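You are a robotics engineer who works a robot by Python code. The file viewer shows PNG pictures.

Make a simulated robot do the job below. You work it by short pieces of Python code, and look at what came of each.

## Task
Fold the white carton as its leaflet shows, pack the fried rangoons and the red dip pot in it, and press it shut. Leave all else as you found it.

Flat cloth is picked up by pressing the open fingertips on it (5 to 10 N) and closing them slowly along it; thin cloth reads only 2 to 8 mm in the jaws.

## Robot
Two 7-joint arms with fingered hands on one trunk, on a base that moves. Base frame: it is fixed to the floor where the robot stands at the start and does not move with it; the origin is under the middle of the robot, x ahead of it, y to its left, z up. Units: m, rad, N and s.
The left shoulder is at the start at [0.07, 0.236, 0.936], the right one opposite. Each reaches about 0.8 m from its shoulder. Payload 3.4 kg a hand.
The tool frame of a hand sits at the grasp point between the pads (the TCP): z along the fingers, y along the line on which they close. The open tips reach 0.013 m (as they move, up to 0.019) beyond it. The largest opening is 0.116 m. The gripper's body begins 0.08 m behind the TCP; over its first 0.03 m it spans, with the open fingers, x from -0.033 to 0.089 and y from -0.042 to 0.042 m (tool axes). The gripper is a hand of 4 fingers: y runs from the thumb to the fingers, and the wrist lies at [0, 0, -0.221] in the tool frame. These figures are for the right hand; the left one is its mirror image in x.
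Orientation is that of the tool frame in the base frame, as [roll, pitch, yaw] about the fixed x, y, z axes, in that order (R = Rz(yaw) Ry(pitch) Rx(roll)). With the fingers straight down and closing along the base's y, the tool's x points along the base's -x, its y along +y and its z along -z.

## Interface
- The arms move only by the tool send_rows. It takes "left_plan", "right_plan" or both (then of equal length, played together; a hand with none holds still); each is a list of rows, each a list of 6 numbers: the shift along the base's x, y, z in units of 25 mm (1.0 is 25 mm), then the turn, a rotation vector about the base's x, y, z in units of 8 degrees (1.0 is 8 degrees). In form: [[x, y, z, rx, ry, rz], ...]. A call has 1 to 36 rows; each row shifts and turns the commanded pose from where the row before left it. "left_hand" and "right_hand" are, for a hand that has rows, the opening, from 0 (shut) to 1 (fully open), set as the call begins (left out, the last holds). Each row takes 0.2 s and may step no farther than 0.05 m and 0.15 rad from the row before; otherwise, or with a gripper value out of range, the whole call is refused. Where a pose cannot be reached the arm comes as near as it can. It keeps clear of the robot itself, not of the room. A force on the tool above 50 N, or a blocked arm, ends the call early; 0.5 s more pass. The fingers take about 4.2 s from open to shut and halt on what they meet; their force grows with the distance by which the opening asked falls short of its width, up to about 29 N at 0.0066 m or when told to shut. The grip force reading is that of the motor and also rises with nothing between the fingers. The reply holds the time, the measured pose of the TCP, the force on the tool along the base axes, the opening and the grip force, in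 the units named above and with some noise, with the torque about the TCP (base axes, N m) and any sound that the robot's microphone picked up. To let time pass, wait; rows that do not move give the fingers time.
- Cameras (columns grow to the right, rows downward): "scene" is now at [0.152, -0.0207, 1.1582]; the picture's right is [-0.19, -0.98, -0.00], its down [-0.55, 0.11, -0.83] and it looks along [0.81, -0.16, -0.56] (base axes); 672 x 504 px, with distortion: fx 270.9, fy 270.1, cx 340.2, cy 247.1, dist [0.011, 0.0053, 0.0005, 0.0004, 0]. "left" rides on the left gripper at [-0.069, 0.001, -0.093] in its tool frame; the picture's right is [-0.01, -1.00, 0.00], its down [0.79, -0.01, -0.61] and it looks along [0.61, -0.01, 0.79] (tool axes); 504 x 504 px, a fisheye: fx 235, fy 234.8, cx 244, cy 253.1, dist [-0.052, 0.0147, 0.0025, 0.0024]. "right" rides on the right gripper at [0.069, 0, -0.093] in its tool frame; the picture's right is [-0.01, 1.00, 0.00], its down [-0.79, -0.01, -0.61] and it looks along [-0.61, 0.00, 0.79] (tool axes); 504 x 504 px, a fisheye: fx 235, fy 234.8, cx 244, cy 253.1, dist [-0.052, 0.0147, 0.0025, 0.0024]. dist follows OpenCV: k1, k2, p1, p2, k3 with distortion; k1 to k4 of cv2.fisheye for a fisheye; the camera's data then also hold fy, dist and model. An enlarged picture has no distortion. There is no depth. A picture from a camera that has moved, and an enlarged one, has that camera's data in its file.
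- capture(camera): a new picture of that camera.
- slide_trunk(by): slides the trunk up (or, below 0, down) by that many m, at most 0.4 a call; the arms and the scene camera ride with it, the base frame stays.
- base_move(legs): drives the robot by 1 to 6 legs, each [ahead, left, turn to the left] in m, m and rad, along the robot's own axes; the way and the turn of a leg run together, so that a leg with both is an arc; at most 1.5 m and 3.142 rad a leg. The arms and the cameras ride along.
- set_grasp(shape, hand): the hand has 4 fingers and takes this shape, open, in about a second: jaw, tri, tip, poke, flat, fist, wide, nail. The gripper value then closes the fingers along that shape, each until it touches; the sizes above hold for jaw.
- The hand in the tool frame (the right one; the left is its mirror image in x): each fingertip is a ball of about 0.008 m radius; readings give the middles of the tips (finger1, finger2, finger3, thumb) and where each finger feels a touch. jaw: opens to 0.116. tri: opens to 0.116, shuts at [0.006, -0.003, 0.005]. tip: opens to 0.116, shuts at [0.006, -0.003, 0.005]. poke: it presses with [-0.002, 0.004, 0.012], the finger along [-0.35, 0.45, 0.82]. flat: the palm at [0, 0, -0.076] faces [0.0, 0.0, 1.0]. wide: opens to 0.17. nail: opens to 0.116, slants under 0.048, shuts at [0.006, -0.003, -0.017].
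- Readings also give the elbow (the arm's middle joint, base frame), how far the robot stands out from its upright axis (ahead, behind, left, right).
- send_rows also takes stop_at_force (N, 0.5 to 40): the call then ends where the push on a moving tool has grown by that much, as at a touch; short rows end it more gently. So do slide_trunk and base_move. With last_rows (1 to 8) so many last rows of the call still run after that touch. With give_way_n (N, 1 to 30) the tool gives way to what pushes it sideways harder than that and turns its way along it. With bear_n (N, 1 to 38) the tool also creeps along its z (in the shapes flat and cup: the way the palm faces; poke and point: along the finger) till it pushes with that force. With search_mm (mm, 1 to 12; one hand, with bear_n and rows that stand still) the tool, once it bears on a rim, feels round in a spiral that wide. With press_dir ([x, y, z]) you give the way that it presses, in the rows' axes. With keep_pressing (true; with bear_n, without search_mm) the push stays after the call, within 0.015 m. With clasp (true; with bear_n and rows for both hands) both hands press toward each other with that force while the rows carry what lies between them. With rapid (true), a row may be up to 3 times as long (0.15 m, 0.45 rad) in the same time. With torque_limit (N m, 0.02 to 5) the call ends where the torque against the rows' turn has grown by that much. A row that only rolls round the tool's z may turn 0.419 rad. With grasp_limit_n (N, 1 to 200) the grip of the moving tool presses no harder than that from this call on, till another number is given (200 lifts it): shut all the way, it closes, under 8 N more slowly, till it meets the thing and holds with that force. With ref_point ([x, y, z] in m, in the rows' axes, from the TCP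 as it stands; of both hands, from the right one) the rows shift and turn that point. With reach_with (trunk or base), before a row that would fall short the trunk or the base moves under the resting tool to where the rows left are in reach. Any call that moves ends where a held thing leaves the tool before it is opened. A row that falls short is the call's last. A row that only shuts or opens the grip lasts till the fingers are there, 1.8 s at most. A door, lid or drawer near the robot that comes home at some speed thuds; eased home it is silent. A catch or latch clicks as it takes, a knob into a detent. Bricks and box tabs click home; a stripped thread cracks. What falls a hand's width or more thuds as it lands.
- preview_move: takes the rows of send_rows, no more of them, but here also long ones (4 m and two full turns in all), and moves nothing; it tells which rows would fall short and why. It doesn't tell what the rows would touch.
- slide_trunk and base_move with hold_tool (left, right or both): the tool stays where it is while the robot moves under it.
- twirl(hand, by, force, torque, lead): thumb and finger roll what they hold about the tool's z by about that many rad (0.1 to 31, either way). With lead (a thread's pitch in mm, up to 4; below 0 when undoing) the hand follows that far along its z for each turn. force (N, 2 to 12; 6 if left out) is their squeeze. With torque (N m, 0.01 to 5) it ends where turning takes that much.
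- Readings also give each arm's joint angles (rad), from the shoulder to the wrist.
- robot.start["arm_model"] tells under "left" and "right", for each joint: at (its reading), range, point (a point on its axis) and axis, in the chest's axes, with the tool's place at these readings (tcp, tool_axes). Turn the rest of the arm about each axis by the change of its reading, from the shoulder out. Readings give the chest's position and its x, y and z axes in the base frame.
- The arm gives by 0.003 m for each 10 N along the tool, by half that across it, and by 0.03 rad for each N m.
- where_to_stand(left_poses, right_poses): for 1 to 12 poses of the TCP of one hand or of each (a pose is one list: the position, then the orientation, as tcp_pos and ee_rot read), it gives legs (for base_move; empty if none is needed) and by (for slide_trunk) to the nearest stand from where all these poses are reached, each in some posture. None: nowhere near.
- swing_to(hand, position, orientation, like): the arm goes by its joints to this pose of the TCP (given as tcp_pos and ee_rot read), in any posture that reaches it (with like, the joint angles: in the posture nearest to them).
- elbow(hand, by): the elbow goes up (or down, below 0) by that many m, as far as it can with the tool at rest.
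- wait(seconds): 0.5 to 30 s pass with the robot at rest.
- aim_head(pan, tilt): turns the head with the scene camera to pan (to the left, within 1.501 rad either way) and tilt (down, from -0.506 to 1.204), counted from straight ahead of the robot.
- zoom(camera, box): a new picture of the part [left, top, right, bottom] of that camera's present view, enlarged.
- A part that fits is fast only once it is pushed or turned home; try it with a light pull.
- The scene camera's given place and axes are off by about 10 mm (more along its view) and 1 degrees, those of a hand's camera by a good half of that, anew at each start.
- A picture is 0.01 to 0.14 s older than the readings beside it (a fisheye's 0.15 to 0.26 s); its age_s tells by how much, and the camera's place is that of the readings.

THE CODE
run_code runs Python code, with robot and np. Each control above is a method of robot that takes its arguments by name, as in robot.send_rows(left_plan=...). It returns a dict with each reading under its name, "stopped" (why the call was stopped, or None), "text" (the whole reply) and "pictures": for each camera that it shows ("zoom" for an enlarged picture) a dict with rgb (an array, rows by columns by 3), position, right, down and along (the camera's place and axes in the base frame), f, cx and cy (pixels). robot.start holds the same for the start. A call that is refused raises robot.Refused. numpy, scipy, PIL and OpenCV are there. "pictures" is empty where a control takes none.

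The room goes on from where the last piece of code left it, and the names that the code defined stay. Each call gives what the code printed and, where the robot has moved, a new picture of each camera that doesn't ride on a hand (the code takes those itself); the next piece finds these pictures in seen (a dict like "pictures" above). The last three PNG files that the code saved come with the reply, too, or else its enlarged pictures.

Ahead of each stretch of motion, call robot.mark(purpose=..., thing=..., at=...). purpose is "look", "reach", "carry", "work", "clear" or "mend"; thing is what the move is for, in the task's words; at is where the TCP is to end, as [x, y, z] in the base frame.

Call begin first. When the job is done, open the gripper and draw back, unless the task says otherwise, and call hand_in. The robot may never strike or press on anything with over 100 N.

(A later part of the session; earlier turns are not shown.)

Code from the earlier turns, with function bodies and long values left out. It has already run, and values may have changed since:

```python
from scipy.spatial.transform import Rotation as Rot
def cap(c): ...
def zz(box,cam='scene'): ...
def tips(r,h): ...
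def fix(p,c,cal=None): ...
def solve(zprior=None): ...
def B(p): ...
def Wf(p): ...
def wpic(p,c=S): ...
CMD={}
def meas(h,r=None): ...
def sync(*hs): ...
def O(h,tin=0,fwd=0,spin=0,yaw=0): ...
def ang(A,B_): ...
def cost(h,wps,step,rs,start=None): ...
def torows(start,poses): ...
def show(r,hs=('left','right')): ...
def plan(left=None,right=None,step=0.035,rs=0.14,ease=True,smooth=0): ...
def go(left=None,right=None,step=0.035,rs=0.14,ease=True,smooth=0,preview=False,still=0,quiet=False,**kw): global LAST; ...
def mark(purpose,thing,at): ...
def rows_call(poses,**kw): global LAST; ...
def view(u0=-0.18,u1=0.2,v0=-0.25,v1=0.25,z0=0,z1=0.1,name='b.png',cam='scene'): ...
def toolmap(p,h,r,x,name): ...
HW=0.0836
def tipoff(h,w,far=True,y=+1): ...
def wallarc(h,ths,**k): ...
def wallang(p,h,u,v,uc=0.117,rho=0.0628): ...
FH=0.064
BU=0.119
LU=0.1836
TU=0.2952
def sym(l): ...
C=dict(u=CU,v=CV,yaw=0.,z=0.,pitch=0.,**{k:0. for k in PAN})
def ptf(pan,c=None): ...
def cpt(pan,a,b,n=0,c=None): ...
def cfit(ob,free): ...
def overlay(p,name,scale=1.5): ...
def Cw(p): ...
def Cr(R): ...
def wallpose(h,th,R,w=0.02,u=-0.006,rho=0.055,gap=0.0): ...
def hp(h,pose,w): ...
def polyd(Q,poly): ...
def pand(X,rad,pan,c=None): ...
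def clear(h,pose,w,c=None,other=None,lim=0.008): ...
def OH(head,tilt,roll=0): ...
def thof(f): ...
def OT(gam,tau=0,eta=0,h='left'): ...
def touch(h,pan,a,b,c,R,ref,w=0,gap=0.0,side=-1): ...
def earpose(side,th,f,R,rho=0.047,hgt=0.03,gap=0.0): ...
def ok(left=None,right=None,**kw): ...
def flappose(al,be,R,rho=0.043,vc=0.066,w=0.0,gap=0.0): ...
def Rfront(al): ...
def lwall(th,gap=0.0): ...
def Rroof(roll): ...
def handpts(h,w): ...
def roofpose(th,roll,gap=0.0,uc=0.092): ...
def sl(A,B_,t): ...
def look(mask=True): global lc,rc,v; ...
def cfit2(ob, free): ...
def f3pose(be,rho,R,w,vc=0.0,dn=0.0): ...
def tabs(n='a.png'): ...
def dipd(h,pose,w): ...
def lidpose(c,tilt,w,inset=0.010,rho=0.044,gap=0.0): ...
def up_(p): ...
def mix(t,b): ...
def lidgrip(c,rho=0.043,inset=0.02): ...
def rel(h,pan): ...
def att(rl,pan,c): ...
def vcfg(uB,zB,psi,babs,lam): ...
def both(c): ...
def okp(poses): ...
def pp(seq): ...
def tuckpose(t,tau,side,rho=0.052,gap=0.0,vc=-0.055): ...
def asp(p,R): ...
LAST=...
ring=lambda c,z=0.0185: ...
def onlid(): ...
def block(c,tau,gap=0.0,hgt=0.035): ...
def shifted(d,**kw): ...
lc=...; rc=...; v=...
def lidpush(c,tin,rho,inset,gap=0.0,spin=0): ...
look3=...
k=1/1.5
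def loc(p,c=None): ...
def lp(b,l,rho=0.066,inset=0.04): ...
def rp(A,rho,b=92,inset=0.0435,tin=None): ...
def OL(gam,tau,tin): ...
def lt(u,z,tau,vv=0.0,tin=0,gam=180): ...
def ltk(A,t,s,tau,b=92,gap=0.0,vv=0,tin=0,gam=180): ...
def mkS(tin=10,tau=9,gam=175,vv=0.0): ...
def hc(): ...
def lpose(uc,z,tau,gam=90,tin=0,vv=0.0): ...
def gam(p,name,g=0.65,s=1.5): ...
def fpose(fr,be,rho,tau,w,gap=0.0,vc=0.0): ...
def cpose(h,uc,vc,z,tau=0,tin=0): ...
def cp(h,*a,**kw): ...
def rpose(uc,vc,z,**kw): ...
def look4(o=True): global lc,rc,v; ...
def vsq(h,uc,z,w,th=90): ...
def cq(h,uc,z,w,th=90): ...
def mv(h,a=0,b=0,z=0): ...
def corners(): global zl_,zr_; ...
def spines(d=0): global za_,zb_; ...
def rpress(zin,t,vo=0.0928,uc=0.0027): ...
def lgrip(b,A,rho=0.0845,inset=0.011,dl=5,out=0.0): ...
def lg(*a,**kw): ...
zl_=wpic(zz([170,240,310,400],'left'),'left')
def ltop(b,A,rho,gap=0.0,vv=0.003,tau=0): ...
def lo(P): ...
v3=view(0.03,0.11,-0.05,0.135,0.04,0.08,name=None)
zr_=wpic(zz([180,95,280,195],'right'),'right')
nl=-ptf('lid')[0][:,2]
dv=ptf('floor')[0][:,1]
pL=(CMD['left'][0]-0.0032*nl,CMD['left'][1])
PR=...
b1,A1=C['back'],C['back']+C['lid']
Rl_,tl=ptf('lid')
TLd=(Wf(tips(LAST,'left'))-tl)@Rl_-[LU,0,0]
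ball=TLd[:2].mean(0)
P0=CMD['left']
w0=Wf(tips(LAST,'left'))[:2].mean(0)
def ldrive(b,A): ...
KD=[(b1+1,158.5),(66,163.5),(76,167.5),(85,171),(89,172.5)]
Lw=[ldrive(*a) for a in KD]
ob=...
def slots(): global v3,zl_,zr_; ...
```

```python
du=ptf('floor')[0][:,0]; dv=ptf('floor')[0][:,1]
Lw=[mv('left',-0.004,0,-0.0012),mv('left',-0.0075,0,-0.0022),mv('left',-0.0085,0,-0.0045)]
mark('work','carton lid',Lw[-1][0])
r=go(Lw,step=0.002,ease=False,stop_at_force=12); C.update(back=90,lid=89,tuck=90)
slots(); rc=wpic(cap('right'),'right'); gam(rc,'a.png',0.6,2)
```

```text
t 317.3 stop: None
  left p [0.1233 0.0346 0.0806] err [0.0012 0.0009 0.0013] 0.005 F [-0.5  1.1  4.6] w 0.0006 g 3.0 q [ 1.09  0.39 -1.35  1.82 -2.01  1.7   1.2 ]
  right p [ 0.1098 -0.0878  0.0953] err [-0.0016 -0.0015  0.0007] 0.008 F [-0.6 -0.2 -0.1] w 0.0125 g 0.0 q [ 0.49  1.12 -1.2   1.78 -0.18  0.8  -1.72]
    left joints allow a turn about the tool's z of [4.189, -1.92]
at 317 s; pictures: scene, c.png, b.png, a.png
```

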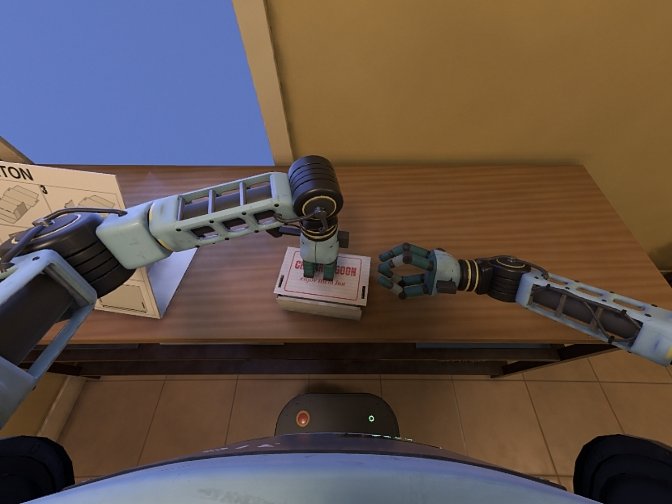

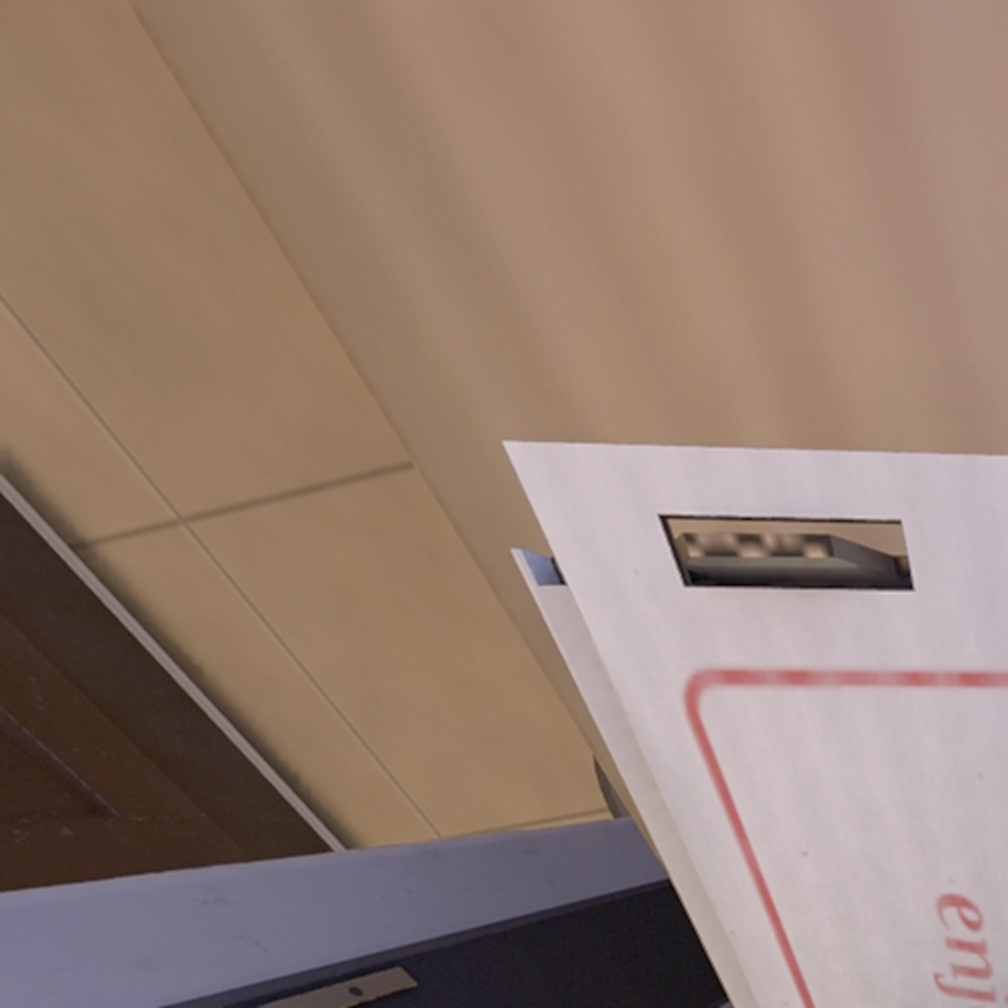

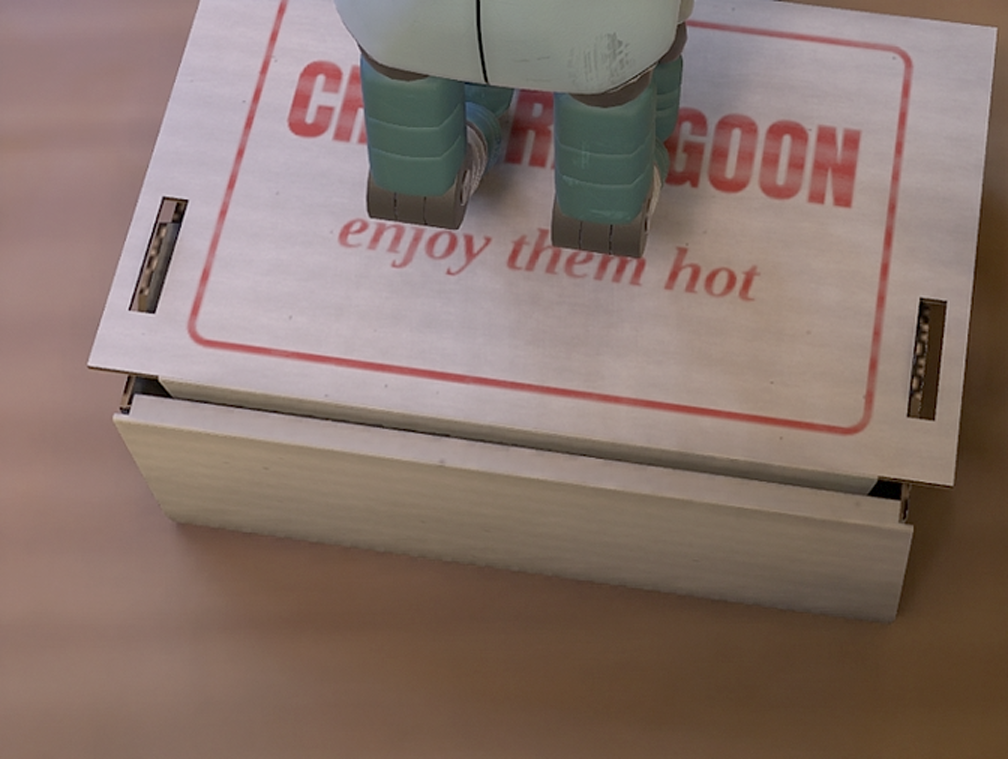

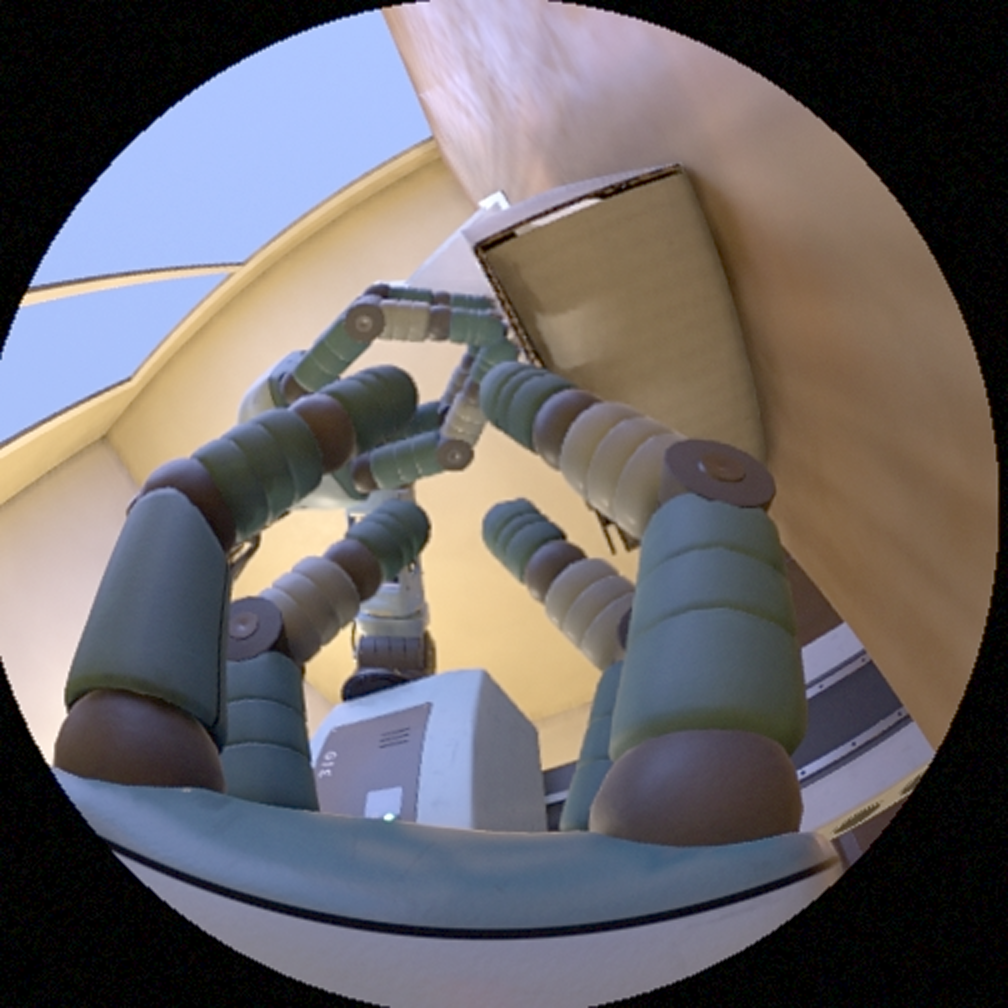

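```python
Lw=[mv('left',-0.0025,0,-0.002),mv('left',-0.0035,0,-0.005),mv('left',-0.0035,0,-0.009)]
mark('work','carton lid, pressed shut',Lw[-1][0])
r=go(Lw,step=0.0018,ease=False,stop_at_force=16)
slots(); rc=wpic(cap('right'),'right'); gam(rc,'a.png',0.6,2)
```

```text
t 319.2 stop: stopped in row 6 (left hand): the force on the tool changed by as much as was asked; the commanded pose now lies on the row's line, as far along as the tool got
  left p [0.1218 0.0335 0.0796] err [ 0.0031 -0.0006  0.0093] 0.005 F [ 0.9 -1.4  2.8] w 0.0 g 12.2 q [ 1.08  0.39 -1.36  1.83 -2.01  1.7   1.21]
  right p [ 0.11   -0.0878  0.0954] err [-0.0014 -0.0016  0.0008] 0.008 F [-0.4  0.7  1.1] w 0.0125 g 0.1 q [ 0.49  1.12 -1.2   1.78 -0.18  0.8  -1.72]
    left joints allow a turn about the tool's z of [4.189, -1.92]
    heard click, click, click
    stopped in row 6 (left hand) the force on the tool changed by as much as was asked; the commanded pose now lies on the row's line, as far along as the tool got
at 319 s; pictures: scene, c.png, b.png, a.png
```

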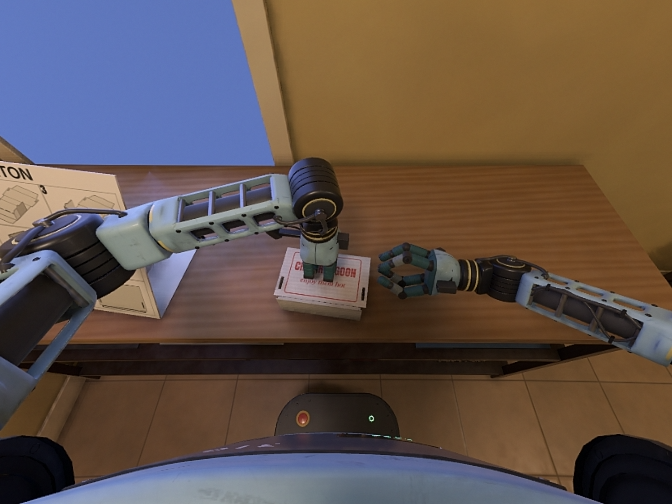

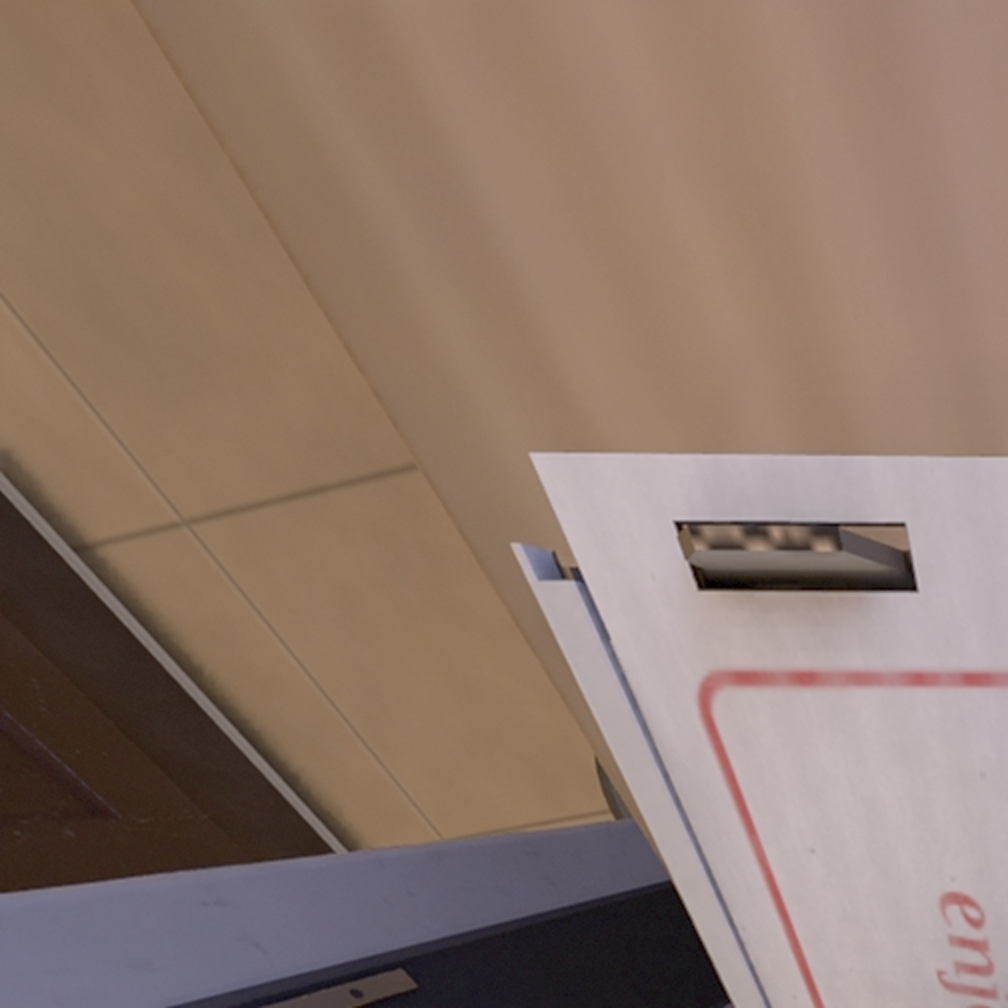

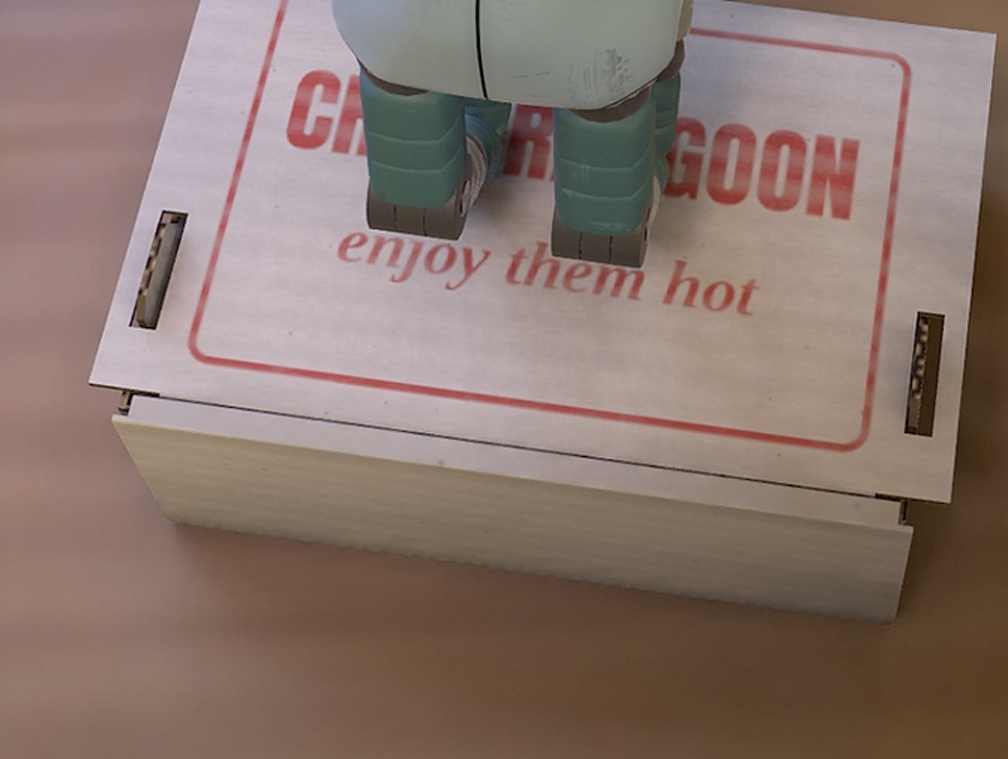

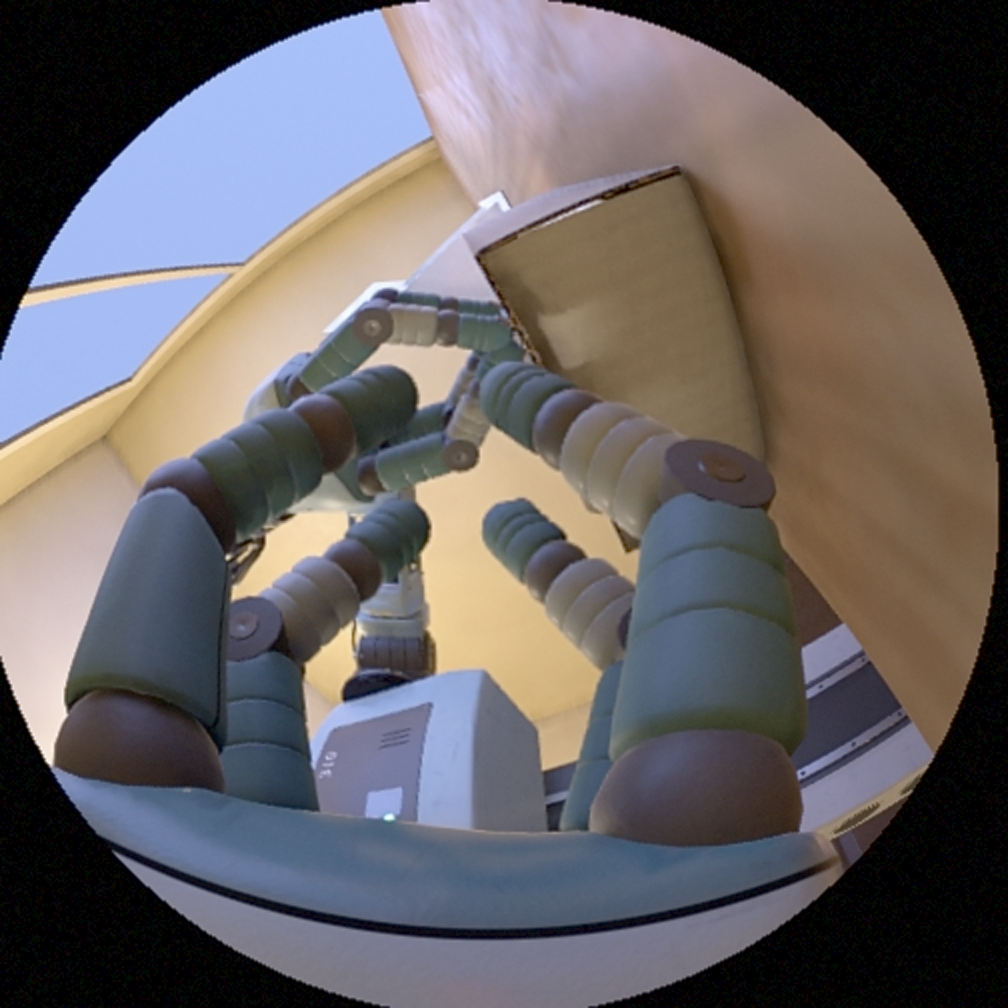

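```python
sync('left')
Lw=[mv('left',0,0,0.03),(np.array([0.125,0.08,0.145]),OL(90,0,8)),(np.array([0.13,0.15,0.165]),OL(90,0,15))]
Rw=[mv('right',0,-0.03,0.012),(np.array([0.105,-0.18,0.16]),Rot.from_rotvec(-np.radians(15)*du).as_matrix()@CMD['right'][1])]
PP,n=plan(Lw,Rw,0.016,0.1,True,1)
if okp(PP):
    mark('clear','white carton',Lw[-1][0])
    r=rows_call(PP,left_hand=1,right_hand=1)
    r=LAST=robot.wait(seconds=3); show(r)
v3=view(0.02,0.19,-0.07,0.15,0.0,0.08,name=None); gam(v3,'b.png',0.8)
rc=wpic(cap('right'),'right'); gam(rc,'a.png',0.7,2); lc=wpic(cap('left'),'left'); gam(lc,'c.png',0.7,2)
```

```text
every row is in reach
t 322.1 stop: None
  left p [0.1278 0.1506 0.1642] err [-0.0022  0.0006 -0.0008] 0.006 F [0.2 0.2 0.5] w 0.1154 g 0.1 q [ 1.02  0.92 -1.01  2.08 -1.64  1.61  0.93]
  right p [ 0.1035 -0.1822  0.1585] err [-0.0015 -0.0022 -0.0015] 0.009 F [-0.8  0.2 -0.9] w 0.1156 g 0.1 q [ 0.62  1.52 -1.12  1.99 -0.34  0.86 -1.38]
    left joints allow a turn about the tool's z of [3.84, -2.094]
    right joints allow a turn about the tool's z of [4.363, -1.571]
t 325.1 stop: None
  left p [0.1277 0.1504 0.1641] err [-0.0023  0.0004 -0.0009] 0.006 F [-0.1  0.4  0.6] w 0.1154 g 0.1 q [ 1.02  0.92 -1.01  2.08 -1.64  1.61  0.93]
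  right p [ 0.1037 -0.1824  0.1585] err [-0.0013 -0.0024 -0.0015] 0.009 F [ 0.5 -0.2 -0.7] w 0.1156 g 0.0 q [ 0.62  1.52 -1.12  1.99 -0.34  0.86 -1.38]
    left_mean force [-0.08, -0.13, -0.03]
    right_mean force [-0.04, 0.1, 0.03]
at 325 s; pictures: scene, b.png, a.png, c.png
```

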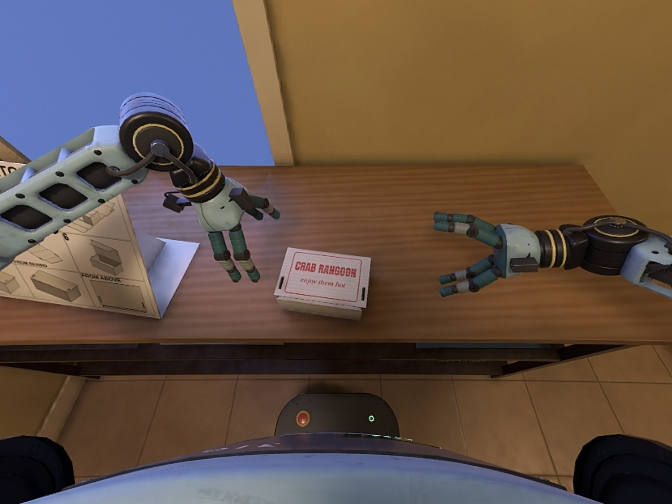

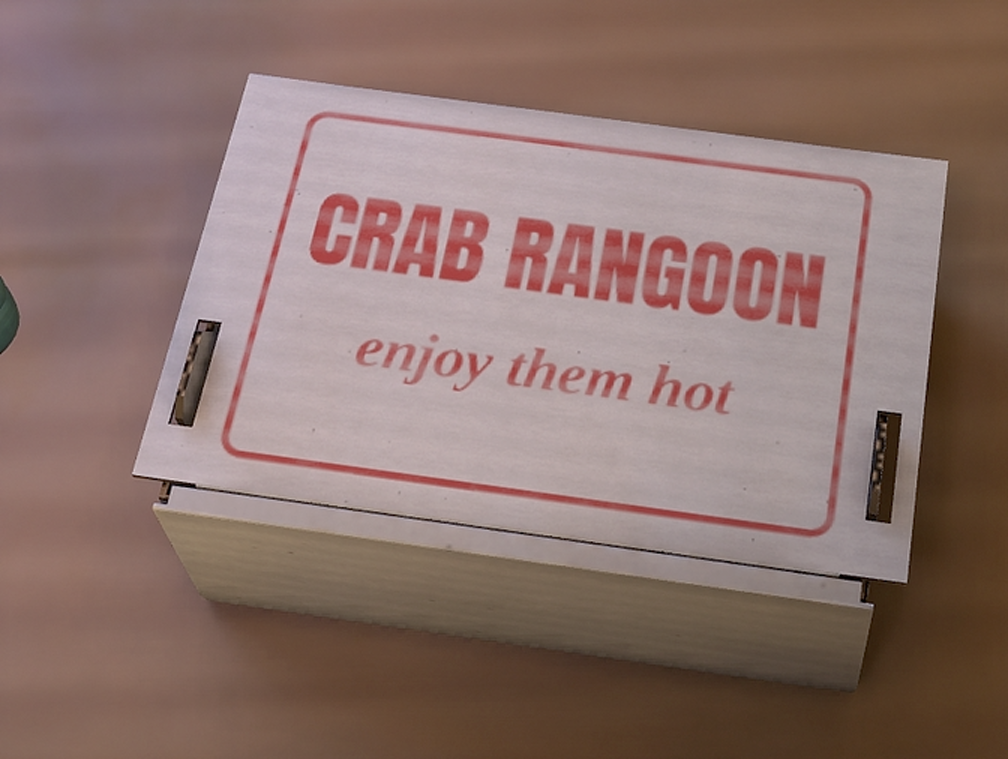

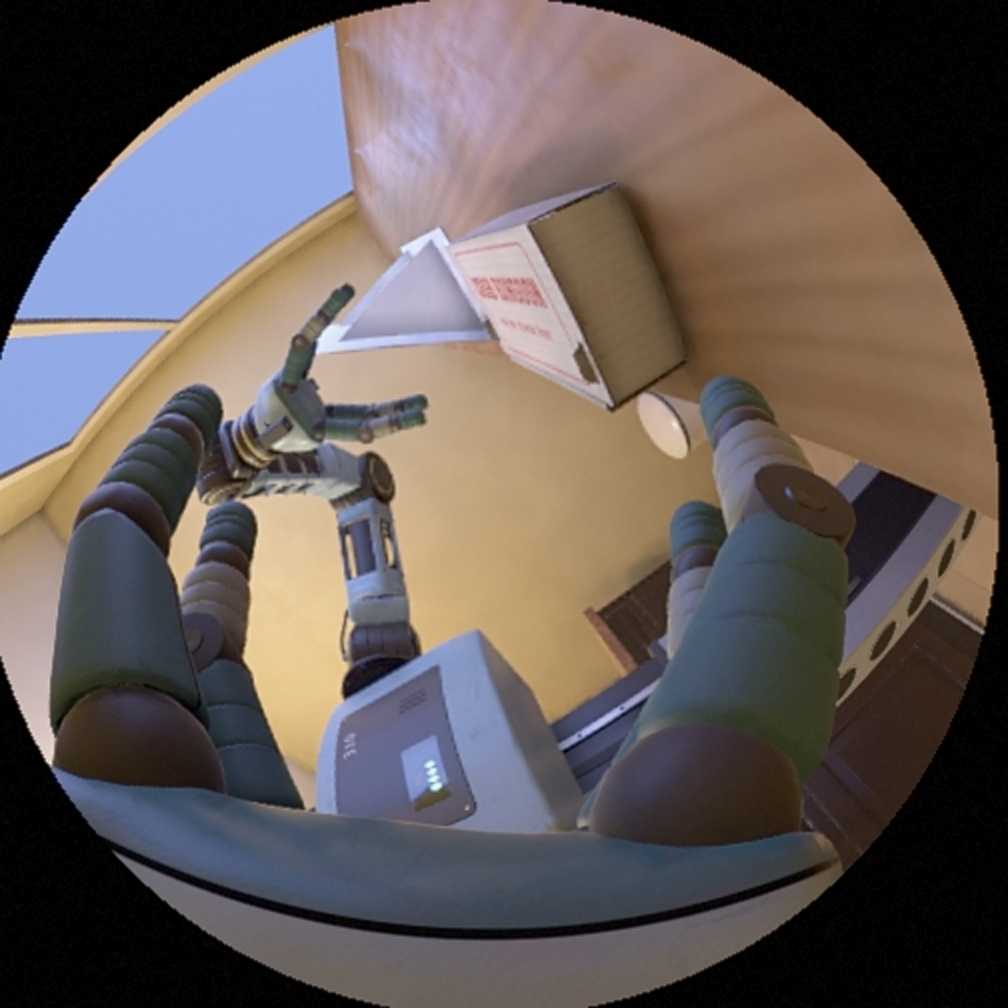

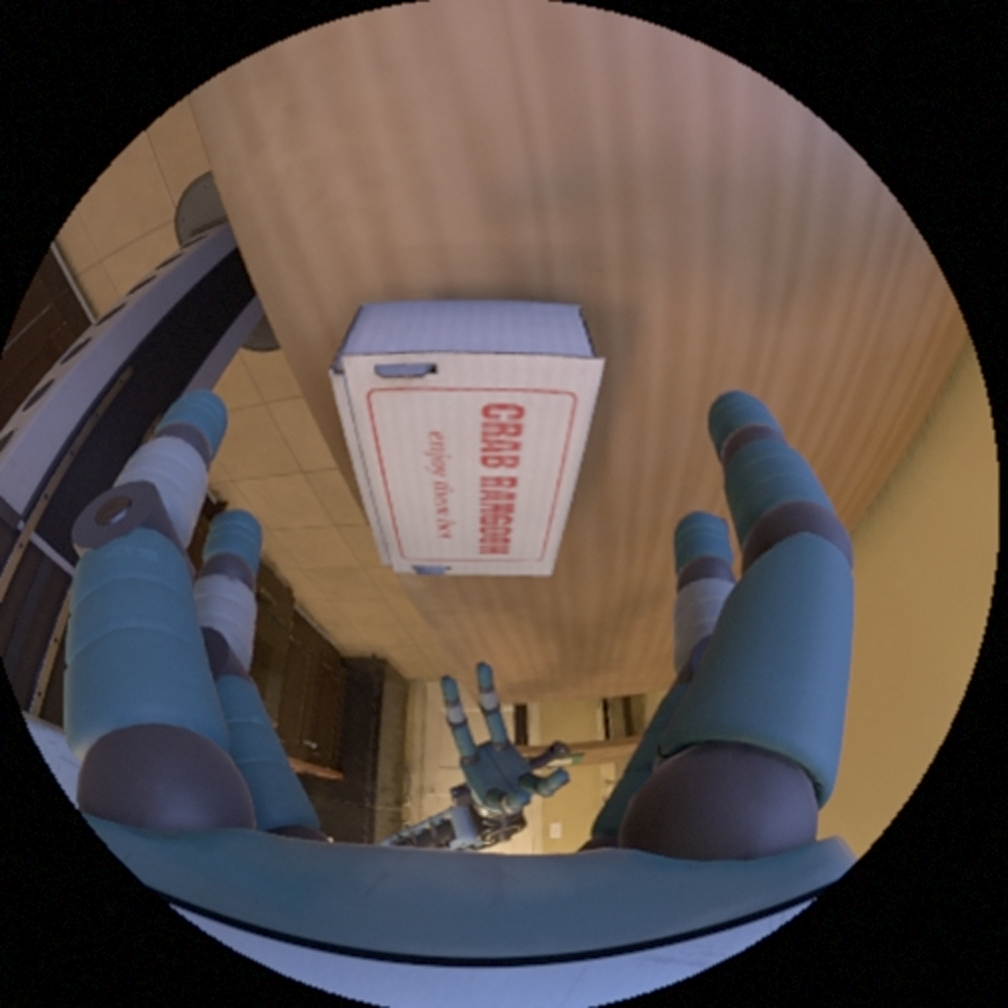

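Request:
hand_in()

```text
Handed in.
```

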